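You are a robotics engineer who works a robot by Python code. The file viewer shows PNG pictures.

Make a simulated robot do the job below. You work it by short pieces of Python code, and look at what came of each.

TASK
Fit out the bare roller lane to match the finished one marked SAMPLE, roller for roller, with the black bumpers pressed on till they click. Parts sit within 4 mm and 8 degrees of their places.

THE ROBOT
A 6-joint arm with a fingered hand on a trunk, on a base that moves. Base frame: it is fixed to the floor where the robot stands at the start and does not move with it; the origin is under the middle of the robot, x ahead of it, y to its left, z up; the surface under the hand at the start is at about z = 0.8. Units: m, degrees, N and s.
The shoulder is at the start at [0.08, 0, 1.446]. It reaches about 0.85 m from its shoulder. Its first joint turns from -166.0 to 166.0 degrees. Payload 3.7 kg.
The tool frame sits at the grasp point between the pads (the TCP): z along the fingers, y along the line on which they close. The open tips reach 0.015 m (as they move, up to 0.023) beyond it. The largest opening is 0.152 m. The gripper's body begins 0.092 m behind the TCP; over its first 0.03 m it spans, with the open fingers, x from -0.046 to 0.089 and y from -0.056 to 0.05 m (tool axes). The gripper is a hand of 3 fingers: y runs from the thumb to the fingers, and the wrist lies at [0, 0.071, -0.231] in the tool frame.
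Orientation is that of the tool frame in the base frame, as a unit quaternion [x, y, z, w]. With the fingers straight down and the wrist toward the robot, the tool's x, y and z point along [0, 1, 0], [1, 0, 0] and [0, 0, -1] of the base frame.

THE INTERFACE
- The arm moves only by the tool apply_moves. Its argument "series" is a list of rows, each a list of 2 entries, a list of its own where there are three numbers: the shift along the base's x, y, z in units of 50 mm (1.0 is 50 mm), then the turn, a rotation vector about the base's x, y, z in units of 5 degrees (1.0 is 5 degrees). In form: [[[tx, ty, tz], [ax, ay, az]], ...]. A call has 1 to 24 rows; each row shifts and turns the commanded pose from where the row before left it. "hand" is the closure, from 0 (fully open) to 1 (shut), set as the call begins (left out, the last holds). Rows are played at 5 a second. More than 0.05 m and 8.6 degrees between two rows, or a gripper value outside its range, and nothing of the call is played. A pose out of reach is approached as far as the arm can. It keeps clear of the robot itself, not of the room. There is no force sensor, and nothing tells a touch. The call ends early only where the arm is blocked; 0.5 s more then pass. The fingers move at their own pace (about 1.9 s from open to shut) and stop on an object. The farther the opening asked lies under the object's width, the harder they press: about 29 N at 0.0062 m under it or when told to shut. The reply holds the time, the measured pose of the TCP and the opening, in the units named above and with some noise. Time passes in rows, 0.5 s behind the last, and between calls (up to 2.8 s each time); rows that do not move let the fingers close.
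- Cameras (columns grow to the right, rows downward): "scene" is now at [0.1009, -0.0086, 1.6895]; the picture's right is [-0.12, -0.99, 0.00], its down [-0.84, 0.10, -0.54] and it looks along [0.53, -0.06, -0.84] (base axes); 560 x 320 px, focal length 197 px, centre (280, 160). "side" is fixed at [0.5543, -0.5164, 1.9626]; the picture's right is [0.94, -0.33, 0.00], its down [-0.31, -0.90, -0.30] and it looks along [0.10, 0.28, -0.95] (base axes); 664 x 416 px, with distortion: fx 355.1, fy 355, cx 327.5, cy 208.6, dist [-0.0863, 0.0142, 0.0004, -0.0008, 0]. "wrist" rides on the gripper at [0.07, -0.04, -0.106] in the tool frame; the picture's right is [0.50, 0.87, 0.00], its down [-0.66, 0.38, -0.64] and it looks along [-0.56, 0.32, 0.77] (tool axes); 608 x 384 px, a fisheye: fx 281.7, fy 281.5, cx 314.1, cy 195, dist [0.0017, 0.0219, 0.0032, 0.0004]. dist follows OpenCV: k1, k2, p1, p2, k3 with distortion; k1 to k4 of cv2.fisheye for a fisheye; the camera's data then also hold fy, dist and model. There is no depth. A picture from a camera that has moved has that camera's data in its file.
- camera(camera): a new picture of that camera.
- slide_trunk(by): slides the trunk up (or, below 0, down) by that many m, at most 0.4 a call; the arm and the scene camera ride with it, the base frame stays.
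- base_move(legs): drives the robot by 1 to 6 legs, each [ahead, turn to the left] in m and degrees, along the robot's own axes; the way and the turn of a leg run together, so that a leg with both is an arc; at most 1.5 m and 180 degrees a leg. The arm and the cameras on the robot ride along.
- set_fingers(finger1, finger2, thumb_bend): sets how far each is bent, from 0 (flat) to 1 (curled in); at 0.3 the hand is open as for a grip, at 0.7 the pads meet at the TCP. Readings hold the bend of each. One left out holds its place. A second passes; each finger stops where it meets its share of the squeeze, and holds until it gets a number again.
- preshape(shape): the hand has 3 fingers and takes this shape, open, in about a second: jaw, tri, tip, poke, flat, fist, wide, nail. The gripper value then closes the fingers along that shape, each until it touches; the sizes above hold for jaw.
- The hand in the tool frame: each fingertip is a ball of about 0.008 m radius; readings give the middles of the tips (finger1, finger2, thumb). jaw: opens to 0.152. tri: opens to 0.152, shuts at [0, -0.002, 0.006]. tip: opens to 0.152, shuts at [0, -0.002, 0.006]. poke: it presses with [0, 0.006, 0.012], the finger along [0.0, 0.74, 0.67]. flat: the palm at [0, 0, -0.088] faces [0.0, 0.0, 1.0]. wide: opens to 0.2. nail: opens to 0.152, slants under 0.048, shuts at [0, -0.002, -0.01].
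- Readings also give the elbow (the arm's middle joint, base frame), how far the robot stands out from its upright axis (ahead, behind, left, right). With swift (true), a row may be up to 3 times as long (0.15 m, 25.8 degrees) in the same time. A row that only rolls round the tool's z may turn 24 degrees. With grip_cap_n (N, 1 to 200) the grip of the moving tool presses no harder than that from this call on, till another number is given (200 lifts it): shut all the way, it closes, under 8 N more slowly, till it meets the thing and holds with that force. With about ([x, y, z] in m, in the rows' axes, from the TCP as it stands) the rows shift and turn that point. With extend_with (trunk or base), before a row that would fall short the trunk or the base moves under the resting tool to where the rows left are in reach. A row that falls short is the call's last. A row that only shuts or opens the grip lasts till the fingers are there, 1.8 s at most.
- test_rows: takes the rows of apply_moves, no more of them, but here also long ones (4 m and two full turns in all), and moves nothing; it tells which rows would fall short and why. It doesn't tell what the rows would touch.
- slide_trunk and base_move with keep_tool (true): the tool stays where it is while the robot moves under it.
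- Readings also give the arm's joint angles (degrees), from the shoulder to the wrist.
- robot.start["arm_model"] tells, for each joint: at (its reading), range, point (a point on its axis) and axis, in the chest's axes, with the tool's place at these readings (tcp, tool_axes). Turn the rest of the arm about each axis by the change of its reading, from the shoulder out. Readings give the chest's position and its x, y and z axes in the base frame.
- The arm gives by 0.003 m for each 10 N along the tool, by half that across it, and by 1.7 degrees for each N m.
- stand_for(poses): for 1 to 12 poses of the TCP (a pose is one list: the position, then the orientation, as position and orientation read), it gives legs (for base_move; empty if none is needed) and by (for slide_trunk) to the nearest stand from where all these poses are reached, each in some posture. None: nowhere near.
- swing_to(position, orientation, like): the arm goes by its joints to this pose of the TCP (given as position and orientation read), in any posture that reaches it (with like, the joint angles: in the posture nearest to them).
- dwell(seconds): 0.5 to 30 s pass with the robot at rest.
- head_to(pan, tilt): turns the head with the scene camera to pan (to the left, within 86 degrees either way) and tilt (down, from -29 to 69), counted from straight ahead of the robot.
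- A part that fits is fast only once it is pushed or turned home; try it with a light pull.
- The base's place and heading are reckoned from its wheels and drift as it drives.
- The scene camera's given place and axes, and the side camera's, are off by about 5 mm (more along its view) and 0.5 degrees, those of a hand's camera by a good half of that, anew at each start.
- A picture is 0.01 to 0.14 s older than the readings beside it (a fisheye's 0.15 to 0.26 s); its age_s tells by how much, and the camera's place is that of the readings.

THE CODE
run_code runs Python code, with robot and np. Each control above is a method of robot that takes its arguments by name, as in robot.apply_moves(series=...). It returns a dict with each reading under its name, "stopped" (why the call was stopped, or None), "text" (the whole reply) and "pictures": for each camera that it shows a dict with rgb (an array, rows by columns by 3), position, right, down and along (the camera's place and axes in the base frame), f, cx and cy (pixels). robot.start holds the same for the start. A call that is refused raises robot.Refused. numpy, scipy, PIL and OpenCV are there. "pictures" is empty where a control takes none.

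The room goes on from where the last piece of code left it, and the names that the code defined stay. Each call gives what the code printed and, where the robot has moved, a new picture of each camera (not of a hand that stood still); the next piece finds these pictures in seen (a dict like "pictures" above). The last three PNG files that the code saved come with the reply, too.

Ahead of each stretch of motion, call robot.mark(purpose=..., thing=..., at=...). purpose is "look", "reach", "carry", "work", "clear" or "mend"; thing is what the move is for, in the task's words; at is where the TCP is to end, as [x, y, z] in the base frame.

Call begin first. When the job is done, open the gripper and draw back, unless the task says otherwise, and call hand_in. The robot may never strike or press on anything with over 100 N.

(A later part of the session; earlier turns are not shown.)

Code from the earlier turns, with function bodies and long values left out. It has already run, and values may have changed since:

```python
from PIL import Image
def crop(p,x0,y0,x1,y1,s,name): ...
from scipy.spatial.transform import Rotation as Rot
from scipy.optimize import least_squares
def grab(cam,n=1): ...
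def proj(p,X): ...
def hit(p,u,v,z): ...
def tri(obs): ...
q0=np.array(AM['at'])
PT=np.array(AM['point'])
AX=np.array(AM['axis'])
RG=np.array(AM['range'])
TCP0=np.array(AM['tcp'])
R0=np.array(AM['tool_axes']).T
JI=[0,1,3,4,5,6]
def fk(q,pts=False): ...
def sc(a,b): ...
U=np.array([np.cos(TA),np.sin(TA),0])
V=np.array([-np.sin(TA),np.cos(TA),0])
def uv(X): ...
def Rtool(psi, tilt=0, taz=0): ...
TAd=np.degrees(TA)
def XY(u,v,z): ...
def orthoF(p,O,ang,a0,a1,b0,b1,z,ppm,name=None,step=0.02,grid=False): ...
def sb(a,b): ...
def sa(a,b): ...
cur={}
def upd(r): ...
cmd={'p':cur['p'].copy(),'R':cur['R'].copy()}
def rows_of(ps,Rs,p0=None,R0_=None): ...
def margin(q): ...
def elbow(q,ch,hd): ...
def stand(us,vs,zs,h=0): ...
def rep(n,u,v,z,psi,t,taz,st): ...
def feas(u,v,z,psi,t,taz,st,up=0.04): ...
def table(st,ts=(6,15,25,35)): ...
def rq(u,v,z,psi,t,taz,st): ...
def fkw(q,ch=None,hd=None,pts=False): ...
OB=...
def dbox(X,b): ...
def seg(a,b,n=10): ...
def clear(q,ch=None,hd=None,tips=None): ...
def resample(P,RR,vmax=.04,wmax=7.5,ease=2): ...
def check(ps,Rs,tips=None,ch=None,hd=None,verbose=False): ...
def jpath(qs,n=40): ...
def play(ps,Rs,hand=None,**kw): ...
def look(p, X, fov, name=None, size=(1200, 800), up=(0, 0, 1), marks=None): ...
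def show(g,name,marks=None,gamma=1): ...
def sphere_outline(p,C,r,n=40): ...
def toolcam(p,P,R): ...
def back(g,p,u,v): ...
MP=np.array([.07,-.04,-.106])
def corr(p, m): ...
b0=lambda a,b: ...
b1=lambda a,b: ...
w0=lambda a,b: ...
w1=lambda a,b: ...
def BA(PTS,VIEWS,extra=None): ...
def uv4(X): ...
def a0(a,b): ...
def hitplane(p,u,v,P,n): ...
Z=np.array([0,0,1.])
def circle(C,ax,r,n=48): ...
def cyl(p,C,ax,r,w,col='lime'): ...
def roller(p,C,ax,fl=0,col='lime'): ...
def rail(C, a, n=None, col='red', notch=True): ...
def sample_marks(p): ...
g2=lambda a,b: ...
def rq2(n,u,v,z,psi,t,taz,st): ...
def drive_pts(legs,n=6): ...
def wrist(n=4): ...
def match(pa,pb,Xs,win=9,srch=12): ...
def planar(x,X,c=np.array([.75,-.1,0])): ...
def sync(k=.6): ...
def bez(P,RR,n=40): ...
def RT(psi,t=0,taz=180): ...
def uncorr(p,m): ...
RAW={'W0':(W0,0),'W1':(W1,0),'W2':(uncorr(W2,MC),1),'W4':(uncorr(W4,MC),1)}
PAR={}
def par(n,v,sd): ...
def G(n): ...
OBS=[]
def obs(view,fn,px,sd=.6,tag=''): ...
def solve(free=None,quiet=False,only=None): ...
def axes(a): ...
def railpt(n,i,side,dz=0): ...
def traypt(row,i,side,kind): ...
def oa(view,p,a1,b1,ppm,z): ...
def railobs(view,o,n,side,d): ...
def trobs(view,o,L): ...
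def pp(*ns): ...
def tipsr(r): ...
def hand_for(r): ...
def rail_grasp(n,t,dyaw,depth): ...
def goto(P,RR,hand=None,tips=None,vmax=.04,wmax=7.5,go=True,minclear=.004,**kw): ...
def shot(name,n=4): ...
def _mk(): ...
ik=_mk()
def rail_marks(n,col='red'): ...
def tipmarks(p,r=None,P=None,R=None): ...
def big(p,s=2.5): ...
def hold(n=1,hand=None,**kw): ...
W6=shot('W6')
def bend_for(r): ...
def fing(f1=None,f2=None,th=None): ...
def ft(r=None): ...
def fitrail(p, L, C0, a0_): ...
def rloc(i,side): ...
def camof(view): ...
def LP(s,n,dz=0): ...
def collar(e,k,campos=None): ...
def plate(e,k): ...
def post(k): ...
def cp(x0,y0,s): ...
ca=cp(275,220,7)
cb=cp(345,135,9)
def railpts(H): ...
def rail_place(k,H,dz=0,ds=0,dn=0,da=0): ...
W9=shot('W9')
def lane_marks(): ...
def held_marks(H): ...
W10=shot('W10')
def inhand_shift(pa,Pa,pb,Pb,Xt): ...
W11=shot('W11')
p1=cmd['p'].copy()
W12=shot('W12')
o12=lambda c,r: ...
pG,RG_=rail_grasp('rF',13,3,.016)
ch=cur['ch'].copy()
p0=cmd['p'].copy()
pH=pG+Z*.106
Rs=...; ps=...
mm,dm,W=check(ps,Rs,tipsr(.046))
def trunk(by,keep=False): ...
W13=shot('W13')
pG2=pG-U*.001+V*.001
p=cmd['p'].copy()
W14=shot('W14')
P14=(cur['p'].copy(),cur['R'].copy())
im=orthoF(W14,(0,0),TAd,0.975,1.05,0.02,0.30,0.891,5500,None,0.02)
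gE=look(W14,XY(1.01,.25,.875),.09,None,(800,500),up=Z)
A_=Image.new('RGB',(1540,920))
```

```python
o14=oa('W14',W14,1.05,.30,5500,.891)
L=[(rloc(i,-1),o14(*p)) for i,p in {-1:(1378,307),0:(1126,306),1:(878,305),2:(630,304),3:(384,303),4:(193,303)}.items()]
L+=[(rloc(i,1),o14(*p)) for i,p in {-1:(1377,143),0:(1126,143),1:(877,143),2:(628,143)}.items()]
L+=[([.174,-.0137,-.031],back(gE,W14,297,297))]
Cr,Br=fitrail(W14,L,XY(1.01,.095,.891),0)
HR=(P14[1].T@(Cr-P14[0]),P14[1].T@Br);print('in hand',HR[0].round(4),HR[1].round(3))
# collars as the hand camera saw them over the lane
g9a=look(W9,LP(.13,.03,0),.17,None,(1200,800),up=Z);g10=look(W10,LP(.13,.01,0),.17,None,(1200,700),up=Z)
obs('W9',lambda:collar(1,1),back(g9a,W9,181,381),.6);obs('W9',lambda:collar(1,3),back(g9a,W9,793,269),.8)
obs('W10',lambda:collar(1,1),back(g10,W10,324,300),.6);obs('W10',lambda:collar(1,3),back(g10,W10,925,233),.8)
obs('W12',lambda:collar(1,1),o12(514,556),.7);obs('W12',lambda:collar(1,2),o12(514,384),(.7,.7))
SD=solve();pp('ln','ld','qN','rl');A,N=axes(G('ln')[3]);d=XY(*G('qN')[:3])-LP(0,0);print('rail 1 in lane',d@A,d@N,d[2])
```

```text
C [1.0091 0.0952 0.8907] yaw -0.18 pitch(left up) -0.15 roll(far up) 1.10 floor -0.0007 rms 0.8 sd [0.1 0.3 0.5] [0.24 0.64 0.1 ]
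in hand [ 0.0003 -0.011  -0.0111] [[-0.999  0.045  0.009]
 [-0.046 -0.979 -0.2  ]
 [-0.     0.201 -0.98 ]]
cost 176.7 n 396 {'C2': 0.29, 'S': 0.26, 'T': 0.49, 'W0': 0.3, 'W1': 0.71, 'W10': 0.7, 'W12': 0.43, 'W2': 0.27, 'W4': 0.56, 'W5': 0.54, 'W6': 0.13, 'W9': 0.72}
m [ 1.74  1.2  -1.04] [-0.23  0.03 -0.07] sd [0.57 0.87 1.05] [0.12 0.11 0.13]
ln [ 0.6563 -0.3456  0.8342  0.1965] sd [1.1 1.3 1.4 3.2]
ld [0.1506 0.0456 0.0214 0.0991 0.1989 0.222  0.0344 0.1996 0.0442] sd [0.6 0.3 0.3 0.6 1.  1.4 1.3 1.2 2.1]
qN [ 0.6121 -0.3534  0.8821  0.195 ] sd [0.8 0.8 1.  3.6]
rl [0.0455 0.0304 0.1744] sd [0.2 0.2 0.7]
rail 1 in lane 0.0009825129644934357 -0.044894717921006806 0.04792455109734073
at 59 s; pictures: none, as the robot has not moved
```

```python
pH,RH=rail_place(1,HR,.045);pF,_=rail_place(1,HR,0)
for dz in(.04,.06):
    ch=cur['ch']+Z*dz;check([pF,pH],[RH]*2,ch=ch)
robot.mark(purpose='carry',thing='rail',at=pF.tolist())
ch=cur['ch']+Z*.05;p0=cmd['p']+Z*.05
def plan2(p0): return resample(*bez([p0,p0+Z*.07-U*.02,XY(.92,.04,1.02),XY(.78,-.20,1.04),pH+Z*.09,pH],[cmd['R'],cmd['R'],RT(192,12),RH,RH,RH]),vmax=.035)
ps,Rs=plan2(p0);mm,dm,W=check(ps,Rs,railpts(HR),ch=ch)
c=[round(clear(ik(a,b,ch,cur['hd'])[0],ch,tips=railpts(HR))['tips'][0],3) for a,b in zip(ps,Rs)];print(c)
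assert mm>1 and dm<.603 and min(c[:-3])>.012 and W['upper'][0]>.02
trunk(.05)
ps,Rs=plan2(cmd['p'].copy());play(ps+ps[-1:],Rs+Rs[-1:]);ft()
W15=shot('W15');P15=(cur['p'].copy(),cur['R'].copy())
g9=look(W15,LP(.13,.04,0),.17,None,(1200,700),up=Z);show(g9,'a.png',lane_marks()+held_marks(HR),.9)
S3=grab('side',6);cs=dict(camof('S'),rgb=S3['rgb'])
ims=[np.array(show(look(cs,LP(e*.15,.045,.03),.11,None,(700,600),up=N),None,lane_marks()+held_marks(HR))) for e in(1,-1)]
Image.fromarray(np.hstack(ims)).save('b.png')
d=cur['p']+cur['R']@HR[0]-LP(0,0);Bn=cur['R']@HR[1];print('held rail in lane',d@A,d@N,d[2],np.degrees(Bn[:,0]@N))
```

```text
rows 2 margin 26.9 dmax 0.597 jump 7 {'upper': (0.147, 'lane'), 'fore': (0.143, 'lane'), 'wrist': (0.06, 'lane'), 'cam': (0.075, 'lane')} end q [ 70.  65.  42.  49. -88. 112.]
rows 2 margin 28.0 dmax 0.601 jump 9 {'upper': (0.167, 'lane'), 'fore': (0.144, 'lane'), 'wrist': (0.06, 'lane'), 'cam': (0.075, 'lane')} end q [ 70.  64.  39.  49. -86. 110.]
rows 20 margin 1.5 dmax 0.591 jump 9 {'upper': (0.047, 'ssign'), 'fore': (0.035, 'shelf'), 'wrist': (0.035, 'shelf'), 'cam': (0.048, 'wall'), 'tips': (-0.01, 'lane')} end q [ 70.  64.  40.  49. -87. 111.]
[0.029, 0.028, 0.021, 0.027, 0.035, 0.041, 0.044, 0.047, 0.049, 0.051, 0.057, 0.07, 0.075, 0.071, 0.063, 0.053, 0.038, 0.016, -0.008, -0.01]
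t 59.9 [1.0011 0.0948 0.9263] [0.2328 0.0923 1.2081] [ 14.7  67.8  35.2   7.2 -50.8 170.4]
t 64.5 err [-1.2 -0.2 -0.2] [ 0.15 -0.11 -0.24] q [ 70.2  64.3  40.9  49.  -87.2 111.4] chest [0.2317 0.0913 1.2092] bend [0.55, 0.58, 0.65] open 0.0406
t 64.5 r [35.6 30.3 28.4] z [ 7.1  6.8 11.8] bend [0.55, 0.58, 0.65] stopped None
held rail in lane -0.00020675846129137576 0.04438283964078118 0.09281381292787261 0.23840997622878835
at 64 s; pictures: scene, wrist, side, a.png, b.png
```

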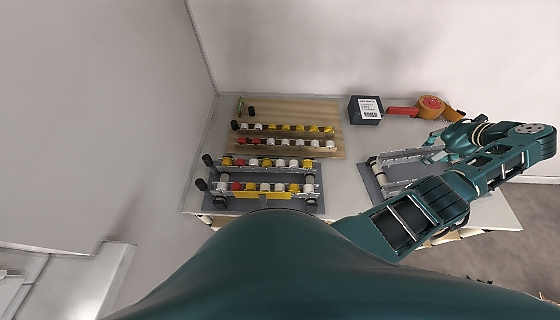

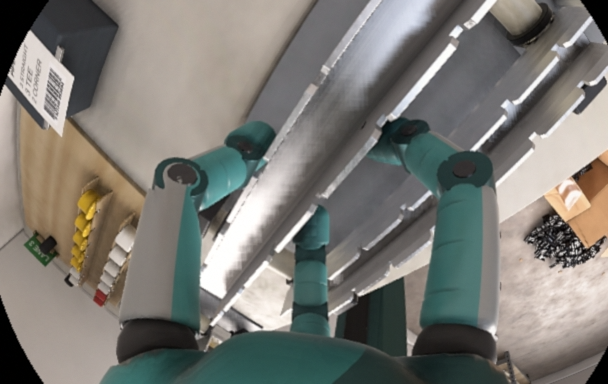

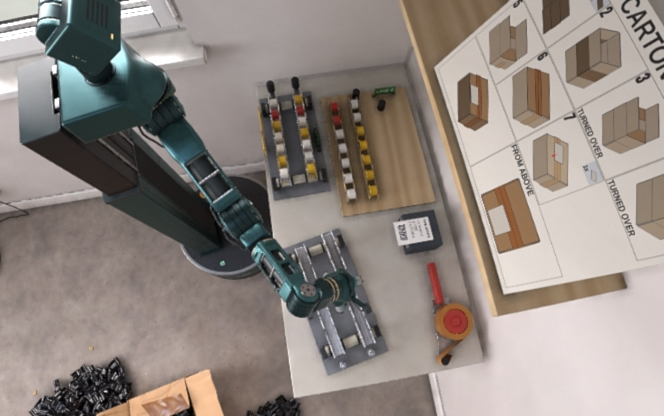

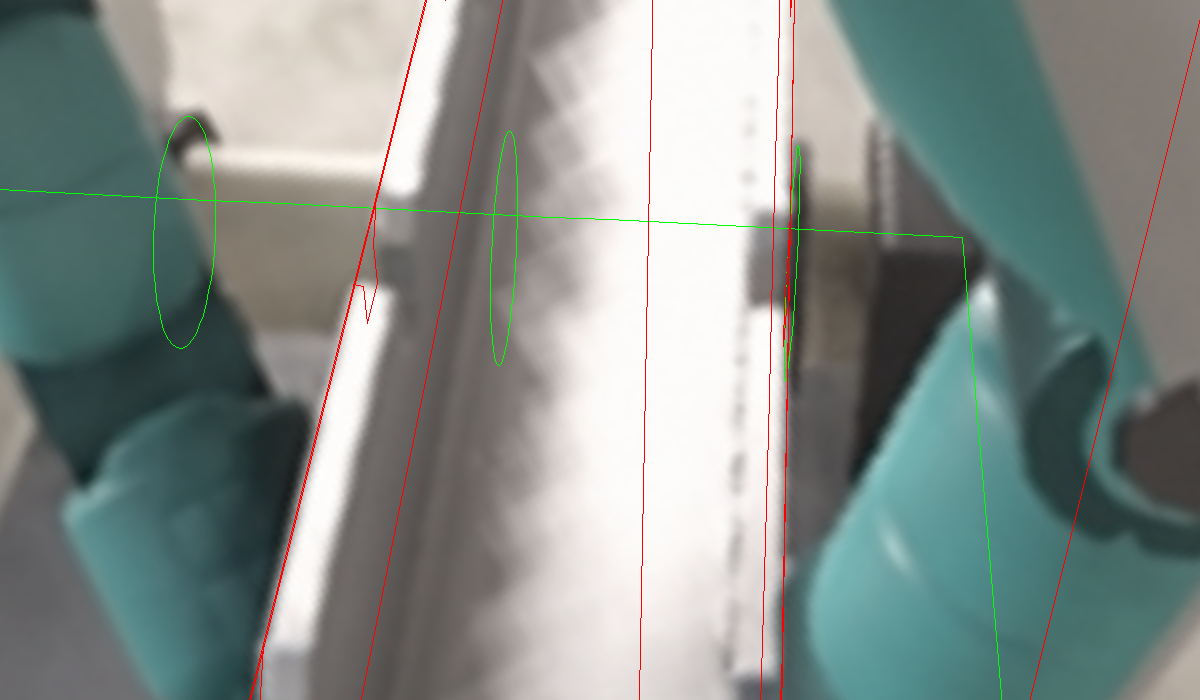

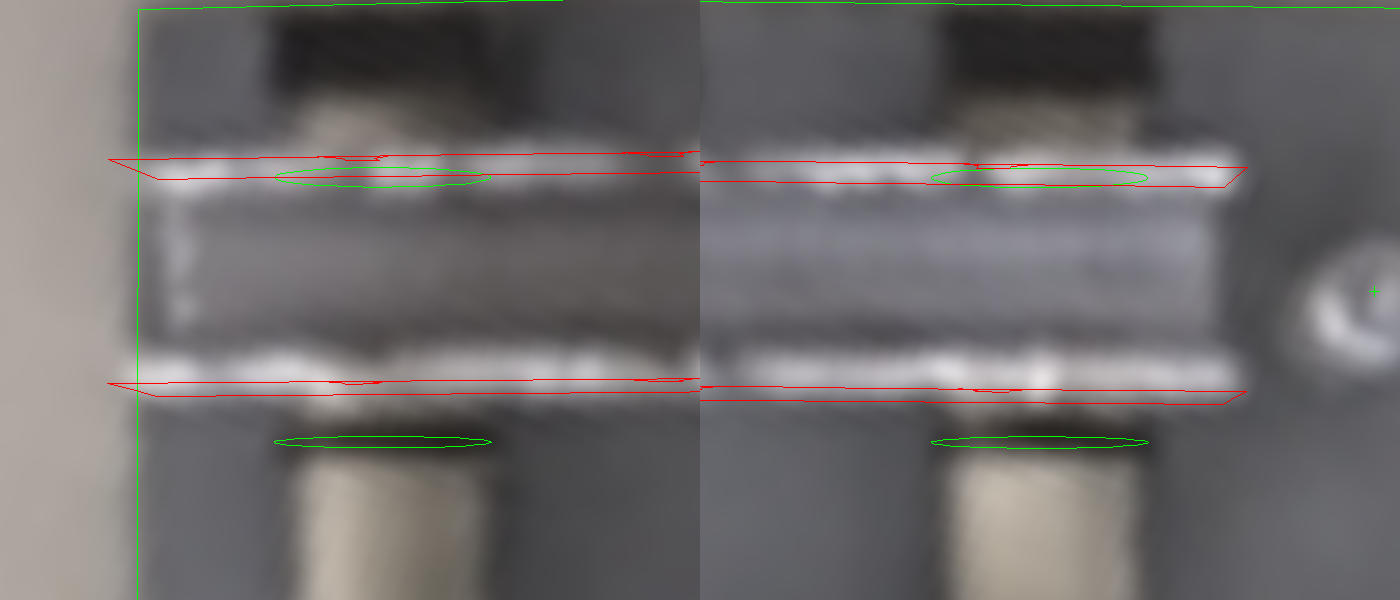

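```python
p1=cmd['p']+N*.0007
play([p1-Z*d for d in(.003,.010,.018,.025,.031,.037,.042,.0445,.0445)],[cmd['R']]*9);ft()
W16=shot('W16')
A_=np.hstack([W15['rgb'][0:340,150:520],W16['rgb'][0:340,150:520]]);Image.fromarray(A_).resize((1480,680),Image.LANCZOS).save('a.png')
```

```text
t 66.7 err [-1.3 -0.7  0.9] [ 0.14  0.05 -0.24] q [ 70.1  63.4  33.4  49.4 -81.7 105. ] chest [0.2313 0.0914 1.2091] bend [0.55, 0.58, 0.65] open 0.0408
t 66.7 r [37.1 31.5 27.2] z [ 6.7  6.6 11.8] bend [0.55, 0.58, 0.65] stopped None
at 67 s; pictures: scene, wrist, side, a.png
```

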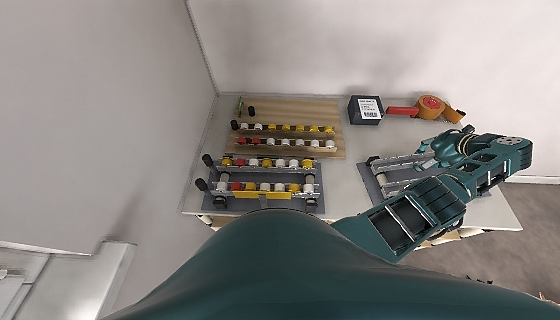

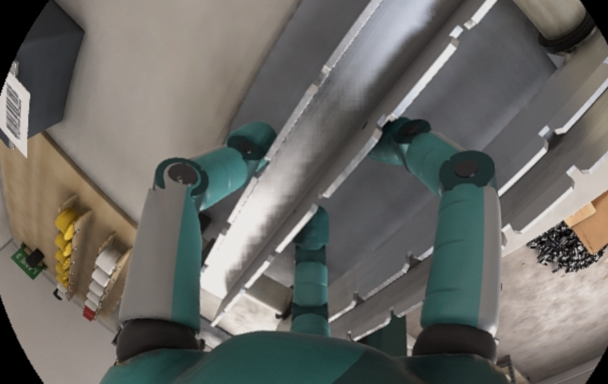

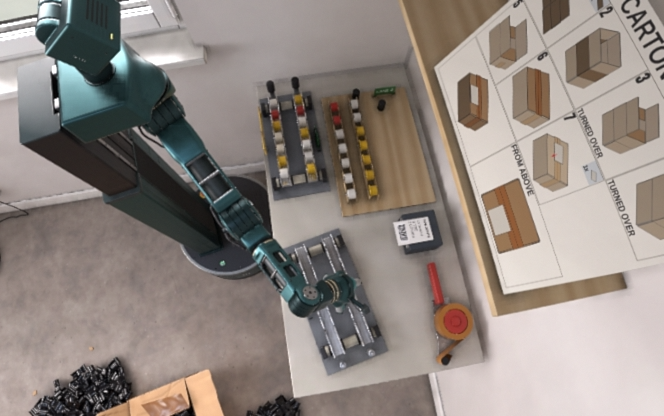

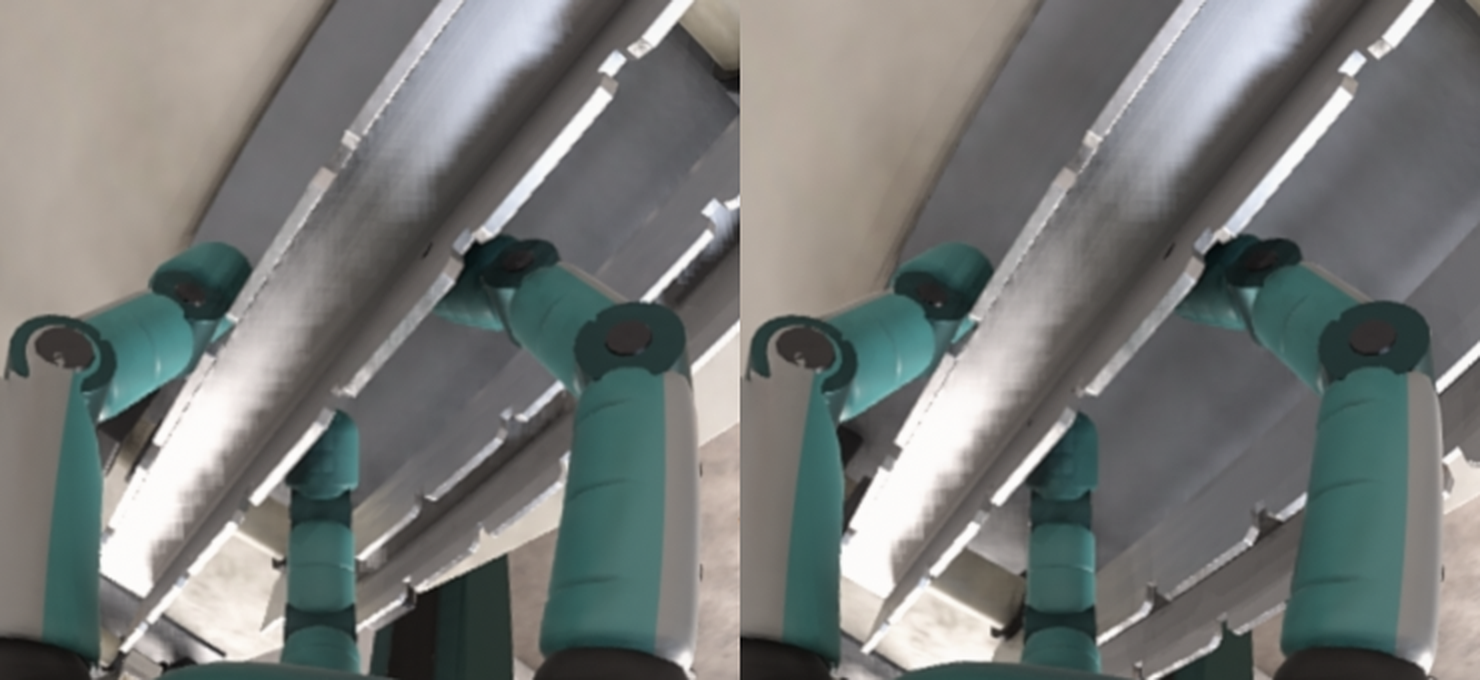

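```python
FA={'f1':60,'f2':-60,'th':180}
OPT={'a':(-90,'th'),'b':(90,'th'),'e':(-150,'f1'),'f':(150,'f2')}
RP=.0228
def pinch_pose(P,ang,opt,tilt):
    # P: middle between the two pinching tips; ang: row angle in the table frame (deg)
    psi,third=OPT[opt];az=psi+FA[third];R=RT(psi+ang,tilt,az+180+ang)
    b=np.radians(FA[third]);d=np.array([np.sin(b),np.cos(b),0])
    return P-R@(-d*RP/2+np.array([0,0,.006])),R
def trayP(row,i): return traypt(row,i,0,'end')*0+traypt(row,i,0,'pin')+Z*(G('tr')[7]+.008)
def laneP(k,slot): return LP((slot-4)*.0455,k*.0456,.048+.008)
def ok(P,ang,opt,t,ch,hd,up):
    p,R=pinch_pose(P,ang,opt,t)
    for dz in(0,up):
        q,d=ik(p+Z*dz,R,ch,hd)
        if q is None or d>.601 or margin(q)<2.5: return False
        if dz==0:
            c=clear(q,ch,hd)
            if min(c['upper'][0],c['fore'][0])<.015: return False
    return True
TS=(8,14,20,27,34)
def table2(ch,hd):
    for k in OPT:
        f=lambda P,ang,up:(lambda L:str(L[0]) if L else '.')([i for i,t in enumerate(TS) if ok(P,ang,k,t,ch,hd,up)])
        a=' '.join(''.join(f(trayP(row,i),-.3,.05) for i in range(3,-4,-1)) for row in(0,1));b=' '.join(''.join(f(laneP(s,j),11.26,.04) for j in range(1,8)) for s in(-1,1))
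        print('  ',k,'tray',a,'| lane',b)
for zs in(1.2,1.24,1.28,1.32,1.36):
    ch=cur['ch'].copy();ch[2]=zs;print('here',zs);table2(ch,cur['hd'])
for zs in(1.2,1.26,1.32):
    print('vs .03',zs);table2(*stand(.29,.03,zs))
```

```text
here 1.2
   a tray ....... 0000... | lane ....... .......
   b tray ....... ...0000 | lane 3000002 .3000..
   e tray ....... 4...... | lane .420... ..310..
   f tray ....... ......3 | lane ...000. ...0000
here 1.24
   a tray ....... 0000... | lane ....... .......
   b tray ....... ...0000 | lane 3100000 .31000.
   e tray ....... 2...... | lane .4204.. ..32004
   f tray ....... .....42 | lane ...0000 ....000
here 1.28
   a tray ...4... .00.... | lane ....... .......
   b tray ....... ....00. | lane 4100000 .410000
   e tray ....... 003..00 | lane .421034 ..42000
   f tray ....... 00..310 | lane ...0000 ....000
here 1.32
   a tray 0000... ....... | lane ....... .......
   b tray ...0000 ....... | lane .200000 ..20000
   e tray 03....0 0000000 | lane ..31013 ..43100
   f tray 0....31 0000000 | lane ...0000 ....000
here 1.36
   a tray 000000. ....... | lane ....... .......
   b tray ..00000 ....... | lane .300000 ..41000
   e tray 0000000 0000000 | lane ..42000 ...3100
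   f tray 0000000 0000000 | lane ....000 ....000
vs .03 1.2
   a tray ....... .00000. | lane ....... .......
   b tray ....... .....00 | lane 0000012 000000.
   e tray ....... ..4...0 | lane 13..... 3104...
   f tray ....... 0....31 | lane 0000... .000...
vs .03 1.26
   a tray ...31.. ..0000. | lane ....... .......
   b tray ....... .....00 | lane 0000000 1000000
   e tray ......0 ..13.00 | lane 2034... 3100134
   f tray .....31 100.420 | lane .0000.. .0000..
vs .03 1.32
   a tray 000000. ....... | lane ....... .......
   b tray .....00 ....... | lane 0000000 2000000
   e tray ..03000 ..00000 | lane 2100233 4200000
   f tray 0004100 3100000 | lane .000000 ..0000.
at 67 s; pictures: none, as the robot has not moved
```

```python
robot.mark(purpose='clear',thing='rail',at=(cmd['p']+Z*.08).tolist())
hold(1,hand_for(.046));sync()
p1=cmd['p'].copy();play([p1+Z*d for d in(.008,.028,.055,.075,.08,.08)],[cmd['R']]*6)
W17=shot('W17')
def V_(n): return dict(camof(n),rgb=RAW[n][0]['rgb'])
def tile(L,name,size=(520,420),cols=3,gamma=.8,marks=None):
    gs=[look(V_(n) if isinstance(n,str) else n,X,f,None,size,up=up) for n,X,f,up in L];ims=[np.array(show(g,None,marks,gamma)) for g in gs]
    while len(ims)%cols: ims.append(ims[0]*0)
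    Image.fromarray(np.vstack([np.hstack(ims[i:i+cols]) for i in range(0,len(ims),cols)])).save(name)
    def pick(x,y):
        k=int(y//size[1])*cols+int(x//size[0]);n=L[k][0];return n,back(gs[k],V_(n) if isinstance(n,str) else n,x%size[0],y%size[1])
    return pick
sT=XY(.975,.33,.835);sS=XY(.69,.2,.835)
pk=tile([('W4',sT,.13,Z),('W13',sT,.13,Z),('W12',sT,.13,Z),('W4',sS,.13,Z),('W2',sS,.13,Z),('W12',LP(0,-.085,-.02),.13,N)],'a.png')
orthoF(W17,LP(0,0)[:2],TAd+np.degrees(G('ln')[3]),-.075,.075,-.18,.19,.882,4000,'b.png',0.02)
```

```text
t 68.9 err [-0.6 -0.5  1.6] [-0.01 -0.27 -0.25] q [ 70.1  63.3  33.5  49.6 -81.6 105. ] chest [0.2315 0.0917 1.2092] bend [0.49, 0.5, 0.5] open 0.0771
t 70.3 err [ 0.1  0.4 -0.4] [ 0.08 -0.03 -0.09] q [ 70.1  66.5  43.9  48.9 -90.5 115.3] chest [0.2316 0.0917 1.2092] bend [0.5, 0.5, 0.5] open 0.0765
Traceback (most recent call last):
  File "code47", line 6, in V_
    def V_(n): return dict(camof(n),rgb=RAW[n][0]['rgb'])
                           ~~~~~^^^
  File "code35", line 8, in camof
    return _camof(view)
  File "code23", line 16, in camof
    p,fr=RAW[view];g=corr(corr(p,G('dv'+view)),G('m'))
                                 ~^^^^^^^^^^^
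  File "code23", line 7, in G
    def G(n): return PAR[n][0]
                     ~~~^^^
KeyError: 'dvW13'
at 70 s; pictures: scene, wrist, side
```

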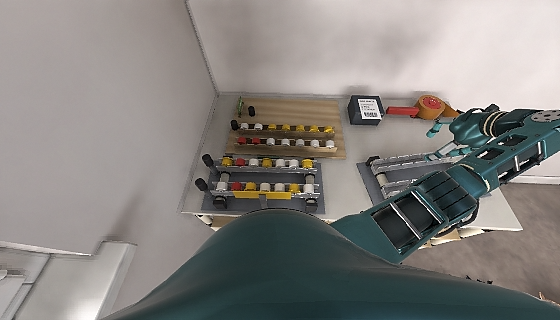

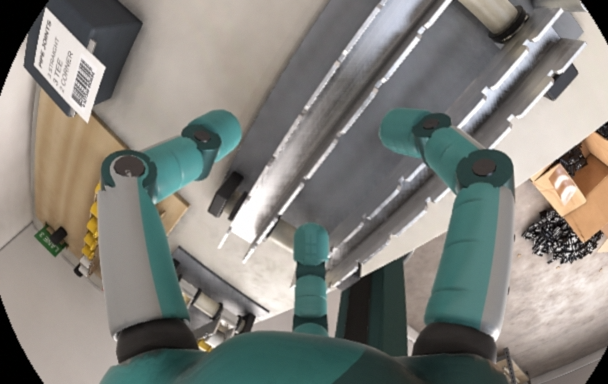

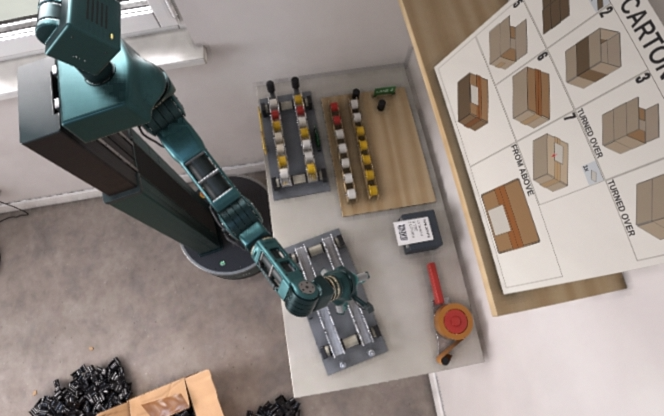

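```python
def V_(n):
    if 'dv'+n not in PAR: par('dv'+n,np.zeros(6),[.0007]*3+[np.radians(.15)]*3)
    return dict(camof(n),rgb=RAW[n][0]['rgb'])
def tile(L,name,size=(520,420),cols=3,gamma=.8,marks=None):
    cams=[V_(n) if isinstance(n,str) else n for n,X,f,up in L]
    gs=[look(c,X,f,None,size,up=up) for c,(n,X,f,up) in zip(cams,L)];ims=[np.array(show(g,None,marks(c) if callable(marks) else marks,gamma)) for g,c in zip(gs,cams)]
    while len(ims)%cols: ims.append(ims[0]*0)
    Image.fromarray(np.vstack([np.hstack(ims[i:i+cols]) for i in range(0,len(ims),cols)])).save(name)
    def pick(x,y):
        k=int(y//size[1])*cols+int(x//size[0]);return L[k][0],back(gs[k],cams[k],x%size[0],y%size[1])
    return pick
sT=XY(.975,.33,.835);sS=XY(.69,.2,.835)
pk=tile([('W4',sT,.13,Z),('W13',sT,.13,Z),('W12',sT,.13,Z),('W4',sS,.13,Z),('W2',sS,.13,Z),('W12',LP(0,-.085,-.02),.13,N)],'a.png')
orthoF(W17,LP(0,0)[:2],TAd+np.degrees(G('ln')[3]),-.075,.075,-.18,.19,.882,4000,'b.png',0.02)
L17=(LP(0,0),axes(G('ln')[3]))
```

```text
at 70 s; pictures: a.png, b.png
```

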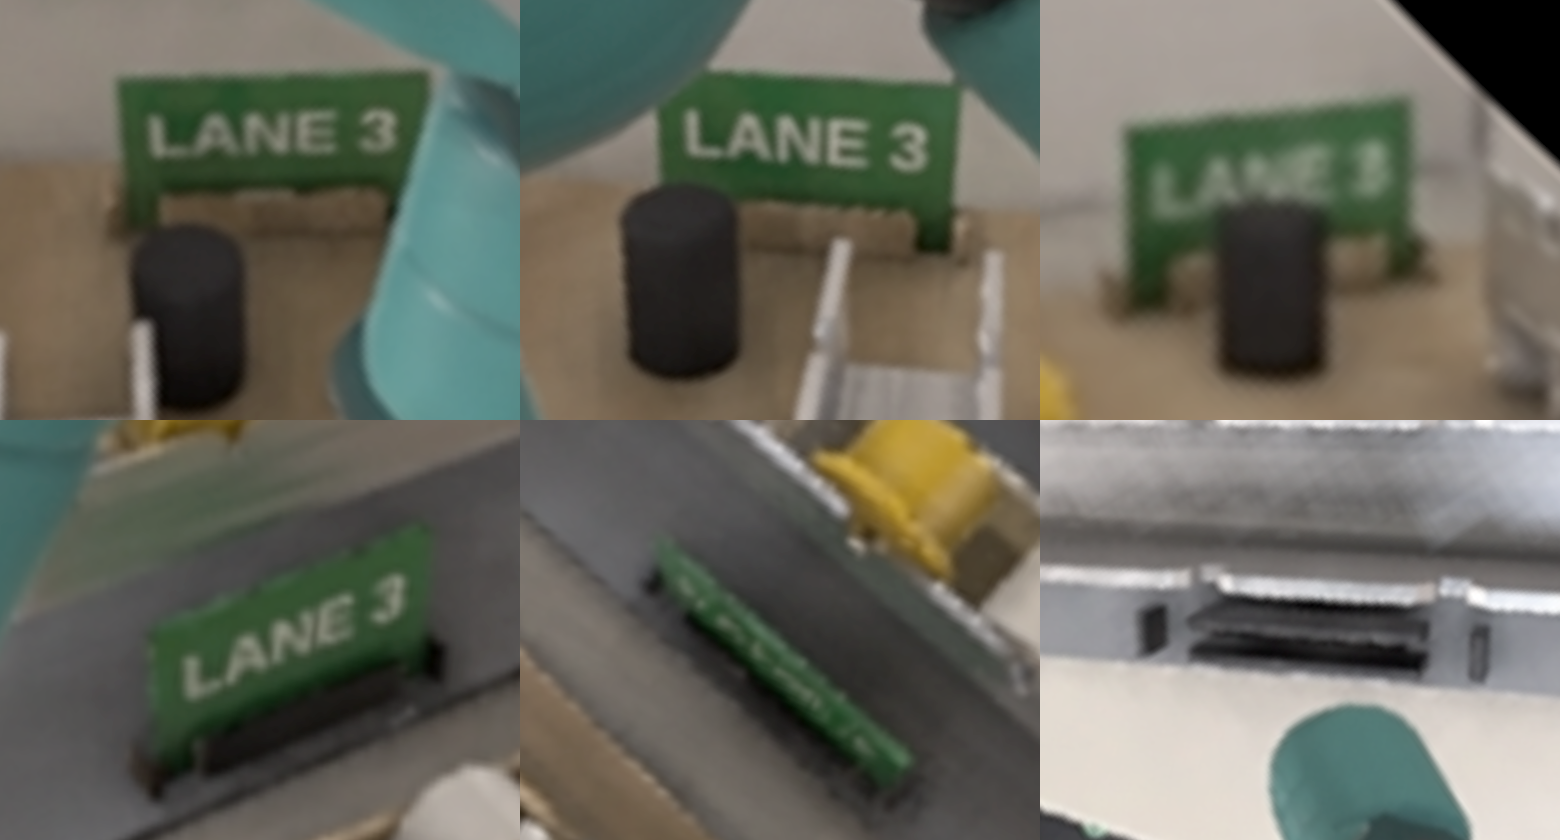

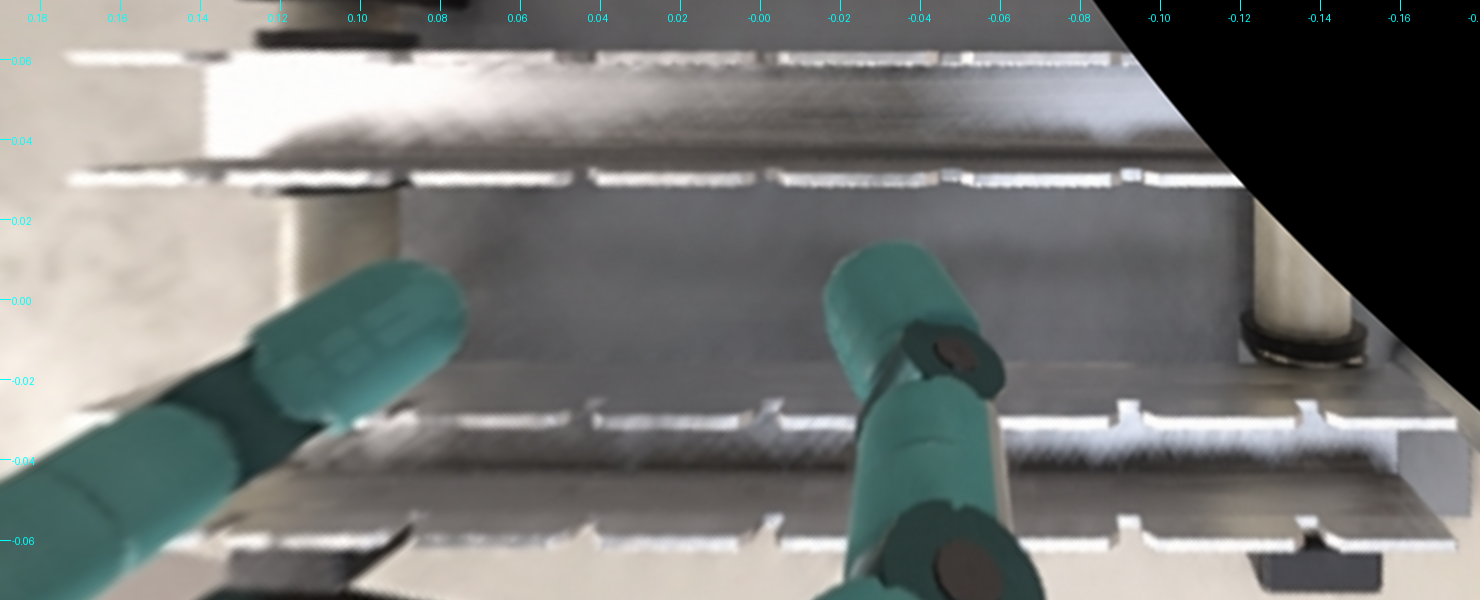

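```python
o17=lambda c,r:proj(W17,(L17[0]+L17[1][0]*(.19-c/4000)+L17[1][1]*(.075-r/4000))*[1,1,0]+Z*.882)
par('qF',list(uv4(LP(0,.0456,.048)))+[G('ln')[3]],[.02,.02,.005,.05])
railobs('W17',o17,'qF',1,{4:(66,57),3:(210,57),1:(575,57),0:(758,58),-1:(941,58)})
railobs('W17',o17,'qF',-1,{4:(68,179),3:(208,179),1:(575,179),0:(758,180),-1:(942,180),-2:(1126,180)})
railobs('W17',o17,'qN',1,{1:(575,421),0:(760,422),-2:(1128,423),-3:(1310,424),-4:(1456,424)})
railobs('W17',o17,'qN',-1,{1:(576,542),0:(760,543),-2:(1128,544),-3:(1311,545),-4:(1458,545)})
obs('W17',lambda:collar(-1,1),o17(1303,333),1.)
par('sg',[.975,.33,.855,0,.08,.05],[.03,.03,.02,.1,.01,.01]) # tray sign: middle of the top edge, angle, width, height
def sgpt(e,bot=0): u,v,z,a,w,h=G('sg');return XY(u,v,z-bot*h)+axes(a)[1]*e*w/2-axes(a)[0]*.0015*bot
for e,b,p in[(-1,0,(118,77)),(1,0,(431,70)),(1,0,(960,84)),(-1,0,(1123,127)),(1,0,(1412,97)),(-1,1,(128,232)),(1,1,(952,252)),(-1,1,(1130,308))]:
    n,px=pk(*p);obs(n,lambda e=e,b=b:sgpt(e,b),px,.8)
par('ss',[XY(.69,.16,.85),XY(.69,.24,.85)],.03)
for j,p in[(0,(147,622)),(1,(428,521)),(0,(913,760)),(1,(666,536))]:
    n,px=pk(*p);obs(n,lambda j=j:G('ss')[j],px,.8)
par('hd',[0,-.087,.043,-.022],[.01,.01,.005,.004])
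def stop(e): s,n,h,dz=G('hd');return LP(s+e*h,n,dz)
for e,p in[(1,(1149,628)),(-1,(1478,655))]: n,px=pk(*p);obs(n,lambda e=e:stop(e),px,.7)
obs('S',lambda:stop(1),ca(188,506),.4);obs('S',lambda:stop(-1),ca(251,689),.4)
obs('C2',lambda:stop(1),cb(655,625),.6);obs('C2',lambda:stop(-1),cb(863,592),.6)
SD=solve();pp('ln','ld','qN','qF','rl','tr','sg','hd');print([uv4(x) for x in G('ss')],[uv4(x) for x in G('sE')])
tile([('W17',LP(0,-.085,-.02),.13,N),('W16',LP(0,-.085,-.02),.13,N),('W10',LP(0,-.085,-.02),.13,N)],'a.png',marks=[stop(1),stop(-1)]);
```

```text
cost 431.8 n 476 {'C2': 0.34, 'S': 0.25, 'T': 0.38, 'W0': 0.3, 'W1': 0.7, 'W10': 0.68, 'W12': 0.44, 'W13': 0.35, 'W17': 0.27, 'W2': 0.28, 'W4': 9.36, 'W5': 0.55, 'W6': 0.13, 'W9': 0.7}
m [ 1.98  1.19 -0.85] [-0.24  0.1  -0.02] sd [0.55 0.83 1.  ] [0.11 0.1  0.11]
ln [ 0.6561 -0.346   0.8344  0.1955] sd [0.8 0.9 1.2 2.4]
ld [0.1507 0.0456 0.0214 0.0992 0.1991 0.2223 0.0346 0.1995 0.0446] sd [0.5 0.3 0.3 0.6 0.9 1.3 1.2 1.1 2.1]
qN [ 0.6122 -0.3537  0.8823  0.1942] sd [0.7 0.7 0.9 2.3]
qF [ 0.7009 -0.3358  0.8826  0.1951] sd [0.8 0.8 1.  2.9]
rl [0.0456 0.0303 0.1737] sd [0.2 0.1 0.6]
tr [ 0.7776  0.145   0.8401 -0.0067  0.058   0.0746  0.0295  0.0064  0.0332
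  0.1996] sd [0.7 0.7 1.  2.4 0.2 0.3 0.5 0.6 0.5 0.6]
sg [0.9792 0.3565 0.8574 0.0261 0.0793 0.0492] sd [ 1.2  3.2  2.3 25.7  1.3  1.3]
hd [-0.0004 -0.0882  0.0433 -0.024 ] sd [0.6 0.6 0.5 1.6]
[array([0.6852, 0.2444, 0.7992]), array([0.7017, 0.1783, 0.8947])] [array([0.6702, 0.0335, 0.8828]), array([0.6401, 0.0338, 0.8832]), array([0.5811, 0.032 , 0.8822]), array([0.5509, 0.0326, 0.8835])]
at 70 s; pictures: a.png
```

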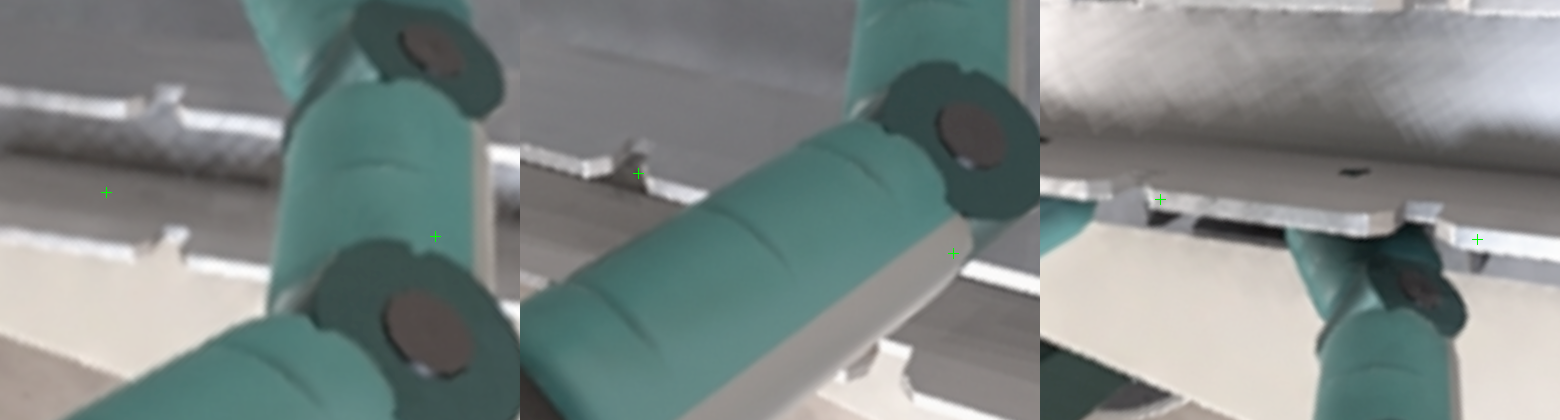

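```python
k=[i for i,o in enumerate(OBS) if o[0]=='W2'][-2:];a,b=OBS[k[0]],OBS[k[1]];OBS[k[0]]=(a[0],b[1])+a[2:];OBS[k[1]]=(b[0],a[1])+b[2:]
PAR['ss'][0]=PAR['ss'][1].copy();SD=solve();print([uv4(x) for x in G('ss')]);pp('sg','hd','qN','qF','tr')
T=camof('T')
def disc(f,px):
    b=np.radians(FA[f]);d=np.array([np.sin(b),np.cos(b),0]);n=np.cross(d,Z);n=n*np.sign(n@MP)
    X=hitplane(T,*px,n*.0105,n);return np.round([X@d,X[2]],4)
print('shut thumb',disc('th',(198,181)),disc('th',(270,160)),'f1',disc('f1',(397,187)),disc('f1',(345,160)))
print('r43 thumb',disc('th',(132,166)),disc('th',(207,138)),'f1',disc('f1',(476,167)),disc('f1',(424,125)))
print('open f1',disc('f1',(497.6,166.6)),disc('f1',(480.2,107.6)))
crop(W6,130,100,470,340,3.5,'a.png')
```

```text
cost 209.7 n 476 {'C2': 0.34, 'S': 0.25, 'T': 0.36, 'W0': 0.3, 'W1': 0.7, 'W10': 0.68, 'W12': 0.45, 'W13': 0.36, 'W17': 0.27, 'W2': 0.25, 'W4': 0.57, 'W5': 0.55, 'W6': 0.13, 'W9': 0.71}
m [ 2.02  1.27 -0.78] [-0.26  0.11 -0.03] sd [0.55 0.83 0.99] [0.11 0.1  0.11]
[array([0.6948, 0.167 , 0.8548]), array([0.6944, 0.2463, 0.8538])]
sg [0.9792 0.3563 0.8574 0.0262 0.0792 0.0491] sd [ 1.2  3.2  2.3 25.7  1.3  1.3]
hd [-0.0004 -0.0882  0.0433 -0.024 ] sd [0.6 0.6 0.5 1.6]
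qN [ 0.6122 -0.3536  0.8823  0.194 ] sd [0.7 0.7 0.9 2.3]
qF [ 0.7009 -0.3357  0.8826  0.1949] sd [0.8 0.8 1.  2.9]
tr [ 0.7776  0.1451  0.84   -0.007   0.058   0.0746  0.0295  0.0063  0.0332
  0.1996] sd [0.7 0.7 1.  2.4 0.2 0.3 0.5 0.6 0.5 0.6]
shut thumb [ 0.0445 -0.0425] [ 0.0235 -0.0153] f1 [ 0.038  -0.0415] [ 0.0226 -0.0147]
r43 thumb [ 0.0647 -0.048 ] [ 0.0492 -0.0191] f1 [ 0.0622 -0.0473] [ 0.0562 -0.0153]
open f1 [ 0.0677 -0.0507] [ 0.0784 -0.0199]
at 70 s; pictures: a.png
```

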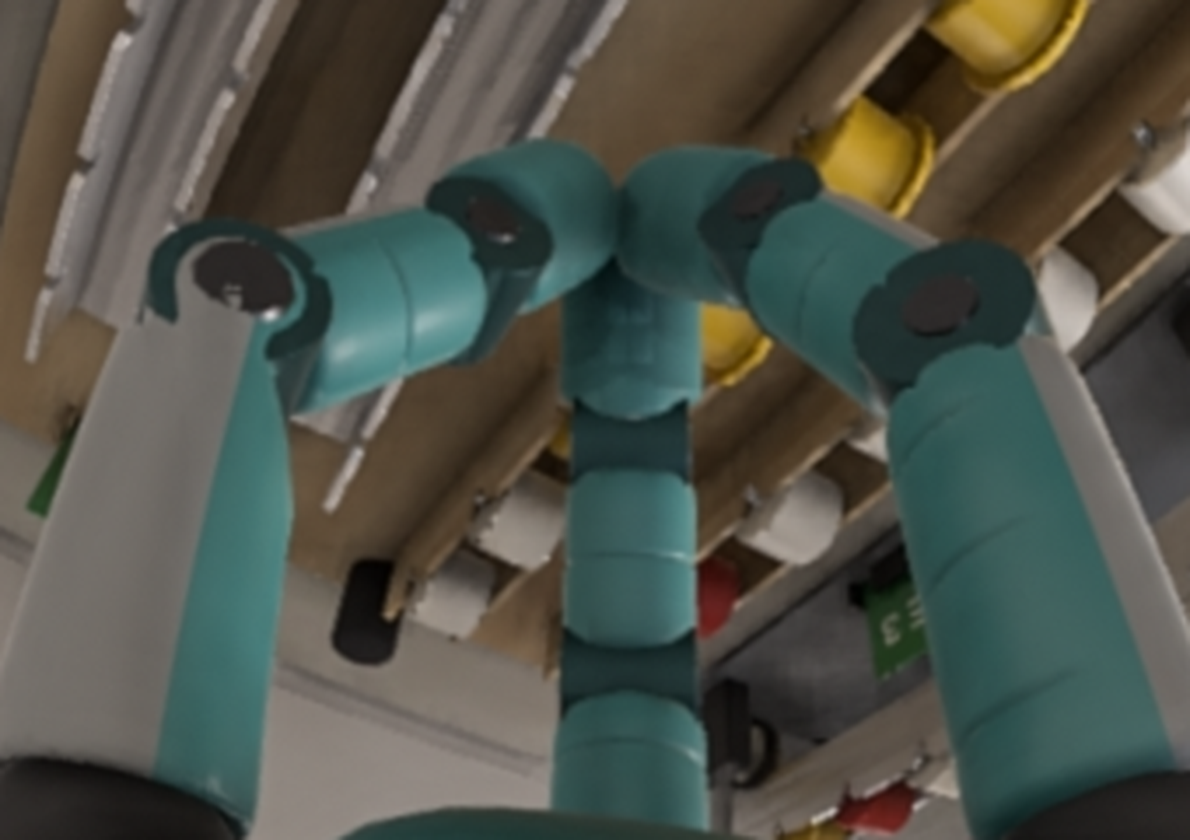

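```python
D1f=np.array([np.sin(np.radians(60)),.5,0])   # finger1's ray in the tool frame
def sign_grasp(t=22,depth=.008):
    u,v,z,a,w,h=G('sg');a=np.degrees(a);R=RT(210+a,t,180+a)
    return XY(u,v,z-depth)-R@(D1f*.0035+np.array([0,0,.006])),R
pG,RG_=sign_grasp();check([pG,pG+Z*.05],[RG_]*2,tipsr(.03)+[0,0,-.03])
u,v,z,a,w,h=G('sg');Bs=np.array([axes(a)[1],-axes(a)[0],Z]).T  # along (L to 3), text normal, up
Bs[:,0]=np.cross(Bs[:,1],Bs[:,2])
HS=(RG_.T@(XY(u,v,z)-pG),RG_.T@Bs)
def sign_place(H,dz=0,lean=0,dn=0,ds=0):
    A,N=axes(G('ln')[3]);B=np.array([np.cross(-N,Z),-N,Z]).T;B=Rot.from_rotvec(np.cross(Z,-N)*np.radians(lean)).as_matrix()@B
    bot=LP(G('hd')[0]+ds,G('hd')[1]+dn,0)*[1,1,0]+Z*(.805+dz);R=B@H[1].T
    return bot+B[:,2]*.049-R@H[0],R
for ln in(0,6):
    p,R=sign_place(HS,.008,ln);check([p,p+Z*.05],[R]*2)
sync();p0=cmd['p'].copy();pH=pG+Z*.05
ps,Rs=resample(*bez([p0,p0+Z*.04+U*.08,XY(.88,-.05,1.02),pH+Z*.09-V*.05-U*.02,pH],[cmd['R'],cmd['R'],RT(200,15),RG_,RG_]),vmax=.045)
mm,dm,W=check(ps,Rs,tipsr(.046))
```

```text
rows 2 margin 11.6 dmax 0.594 jump 10 {'upper': (0.038, 'ssign'), 'fore': (0.048, 'ssign'), 'wrist': (0.062, 'tray'), 'cam': (0.061, 'wall'), 'tips': (-0.003, 'tray')} end q [ -8.  59.  46.   6. -45. 160.]
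rows 2 margin 6.3 dmax 0.459 jump 9 {'upper': (0.058, 'sample'), 'fore': (0.067, 'sample'), 'wrist': (0.043, 'lane'), 'cam': (0.077, 'lane')} end q [ 69.  33. 100.   2. -74. 166.]
rows 2 margin 4.7 dmax 0.453 jump 9 {'upper': (0.068, 'sample'), 'fore': (0.077, 'sample'), 'wrist': (0.043, 'lane'), 'cam': (0.072, 'lane')} end q [ 73.  32. 102.   8. -72. 167.]
rows 20 margin 11.6 dmax 0.589 jump 9 {'upper': (-0.003, 'ssign'), 'fore': (0.007, 'ssign'), 'wrist': (0.078, 'shelf'), 'cam': (0.061, 'wall'), 'tips': (0.015, 'tray')} end q [ -8.  59.  46.   6. -45. 160.]
at 70 s; pictures: none, as the robot has not moved
```

```python
from math import comb
AXn=AX/np.maximum(np.linalg.norm(AX,axis=1,keepdims=True),1e-9)
def fkv(Q,ch,hd):
    n=len(Q);R=np.repeat(Rot.from_euler('z',hd,degrees=True).as_matrix()[None],n,0);t=np.repeat(np.array(ch)[None],n,0);L=[]
    for i in JI:
        L.append(R@PT[i]+t);a=AXn[i];K=np.array([[0,-a[2],a[1]],[a[2],0,-a[0]],[-a[1],a[0],0]]);th=np.radians(Q[:,i]-q0[i])[:,None,None]
        Ri=np.eye(3)+np.sin(th)*K+(1-np.cos(th))*(K@K);t=np.einsum('nij,nj->ni',R,PT[i]-Ri@PT[i])+t;R=R@Ri
    return R@TCP0+t,R@R0,L
def clearv(Q,ch,hd,tips):
    p,R,L=fkv(Q,ch,hd);s=np.linspace(0,1,8)[None,:,None];sg=lambda a,b:a[:,None]+(b-a)[:,None]*s
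    X=np.concatenate([sg(L[1],L[2]),sg(L[2],L[4]),sg(L[4],p+R@np.array([0,0,-.13])),(p+R@np.array([.07,-.04,-.112]))[:,None],p[:,None]+np.einsum('nij,kj->nki',R,np.array(tips))],1)
    rad=np.array([.062]*8+[.052]*16+[.028]+[.01]*len(tips));B=np.array(list(OB.values()));t=np.stack([X@U,X@V,X[...,2]],-1)[:,:,None,:]
    e=np.maximum(B[:,0::2]-t,t-B[:,1::2]);d=np.linalg.norm(np.maximum(e,0),axis=-1)+np.minimum(e.max(-1),0)
    d=d.min(-1)-rad
    return p,R,L,d[:,:25].min(1),d[:,25:].min(1)
def plan(p1,R1,tips,up0=.05,up1=.05,want=.03,wtip=.03,ch=None,hd=None,p0=None,R0_=None,vmax=.045,wmax=7.8):
    ch=cur['ch'] if ch is None else ch;hd=cur['hd'] if hd is None else hd
    p0=cmd['p'] if p0 is None else p0;R0_=cmd['R'] if R0_ is None else R0_
    def ikk(p,R):
        q,d=ik(p,R,ch,hd);assert q is not None,d;return q
    qa,qb=ikk(p0,R0_),ikk(p1,R1);qa1=qa+(ikk(p0+Z*.01,R0_)-qa)*up0/.01;qb1=qb+(ikk(p1+Z*.01,R1)-qb)*up1/.01
    n=48;t=np.linspace(0,1,n);B=np.array([comb(6,i)*t**i*(1-t)**(6-i) for i in range(7)]).T
    mid=np.array([qa1+(qb1-qa1)*k for k in(.2,.5,.8)])
    def path(x): m=mid.copy();m[:,JI]+=x.reshape(3,6);return B@np.vstack([qa,qa1,m,qb1,qb])
    _,_,_,a0_,t0_=clearv(np.array([qa,qb]),ch,hd,tips);mg=[margin(qa),margin(qb)]
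    def f(x):
        Q=path(x);p,R,L,da,dt=clearv(Q,ch,hd,tips);s0=np.linalg.norm(p-p0,axis=1);s1=np.linalg.norm(p-p1,axis=1)
        wa=np.minimum(want,np.minimum(a0_[0]+s0*.1,a0_[1]+s1*.1));wt=np.minimum(wtip,np.minimum(t0_[0]+s0*.55,t0_[1]+s1*.55))
        m=np.minimum(Q-RG[:,0],RG[:,1]-Q)[:,JI];wm=np.minimum(5,np.minimum(mg[0]+s0*20,mg[1]+s1*20))[:,None]
        dR=np.linalg.norm((R[1:]-R[:-1]).reshape(n-1,-1),axis=1)
        return np.concatenate([x*.004,np.diff(p,axis=0).ravel()*8,dR*1.0,np.maximum(0,wa-da)*150,np.maximum(0,wt-dt)*150,np.maximum(0,wm-m).ravel()*.5,np.maximum(0,27-Q[:,3])*.2,np.maximum(0,Q[:,5]+20)*.2])
    r=least_squares(f,np.zeros(18),x_scale=5,diff_step=None,max_nfev=40)
    Q=path(r.x);p,R,L,da,dt=clearv(Q,ch,hd,tips);p=p+np.outer(1-t,p0-p[0])+np.outer(t,p1-p[-1]);R[0]=R0_;R[-1]=R1
    ps,Rs=resample(list(p),list(R),vmax=vmax,wmax=wmax)
    far=(np.linalg.norm(p-p0,axis=1)>.05)&(np.linalg.norm(p-p1,axis=1)>.05)
    info=dict(rows=len(ps),arm=round(da.min(),3),tip=round(dt[far].min(),3) if far.any() else 1,margin=round(min(margin(q) for q in Q),1),zmax=round(p[:,2].max(),3),q=qb[JI].round().tolist())
    return ps,Rs,info
def go(p1,R1,tips,hand=None,still=1,**kw):
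    ps,Rs,info=plan(p1,R1,tips,**kw);print(info)
    assert info['arm']>.012 and info['tip']>.008 and info['margin']>1.2
    return play(ps+ps[-1:]*still,Rs+Rs[-1:]*still,hand)
robot.mark(purpose='reach',thing='lane sign',at=pG.tolist())
go(pH,RG_,tipsr(.046),hand=hand_for(.028),up0=.02,up1=.04);ft()
W18=shot('W18')
def sign_marks(C,B,col='red'):
    w,h=G('sg')[4:];c=[C+B[:,0]*w/2*a-B[:,2]*h*b for a,b in[(1,0),(-1,0),(-1,1),(1,1),(1,0)]];return [(seg(a,b,8),col) for a,b in zip(c,c[1:])]
show(big(W18,2.2),'a.png',sign_marks(XY(u,v,z),Bs)+tipmarks(W18),.8)
```

```text
{'rows': 20, 'arm': np.float64(0.038), 'tip': np.float64(0.03), 'margin': np.float64(11.6), 'zmax': np.float64(0.968), 'q': [-8.0, 59.0, 46.0, 6.0, -45.0, 160.0]}
t 75.5 err [ 0.1 -0.6  1.5] [-0.06 -0.01  0.08] q [ -8.3  58.7  46.8   6.7 -45.8 160.1] chest [0.2309 0.094  1.2078] bend [0.6, 0.6, 0.6] open 0.0393
t 75.5 r [28.1 27.8 28.2] z [5.7 5.6 5.9] bend [0.6, 0.6, 0.6] stopped None
at 76 s; pictures: scene, wrist, side, a.png
```

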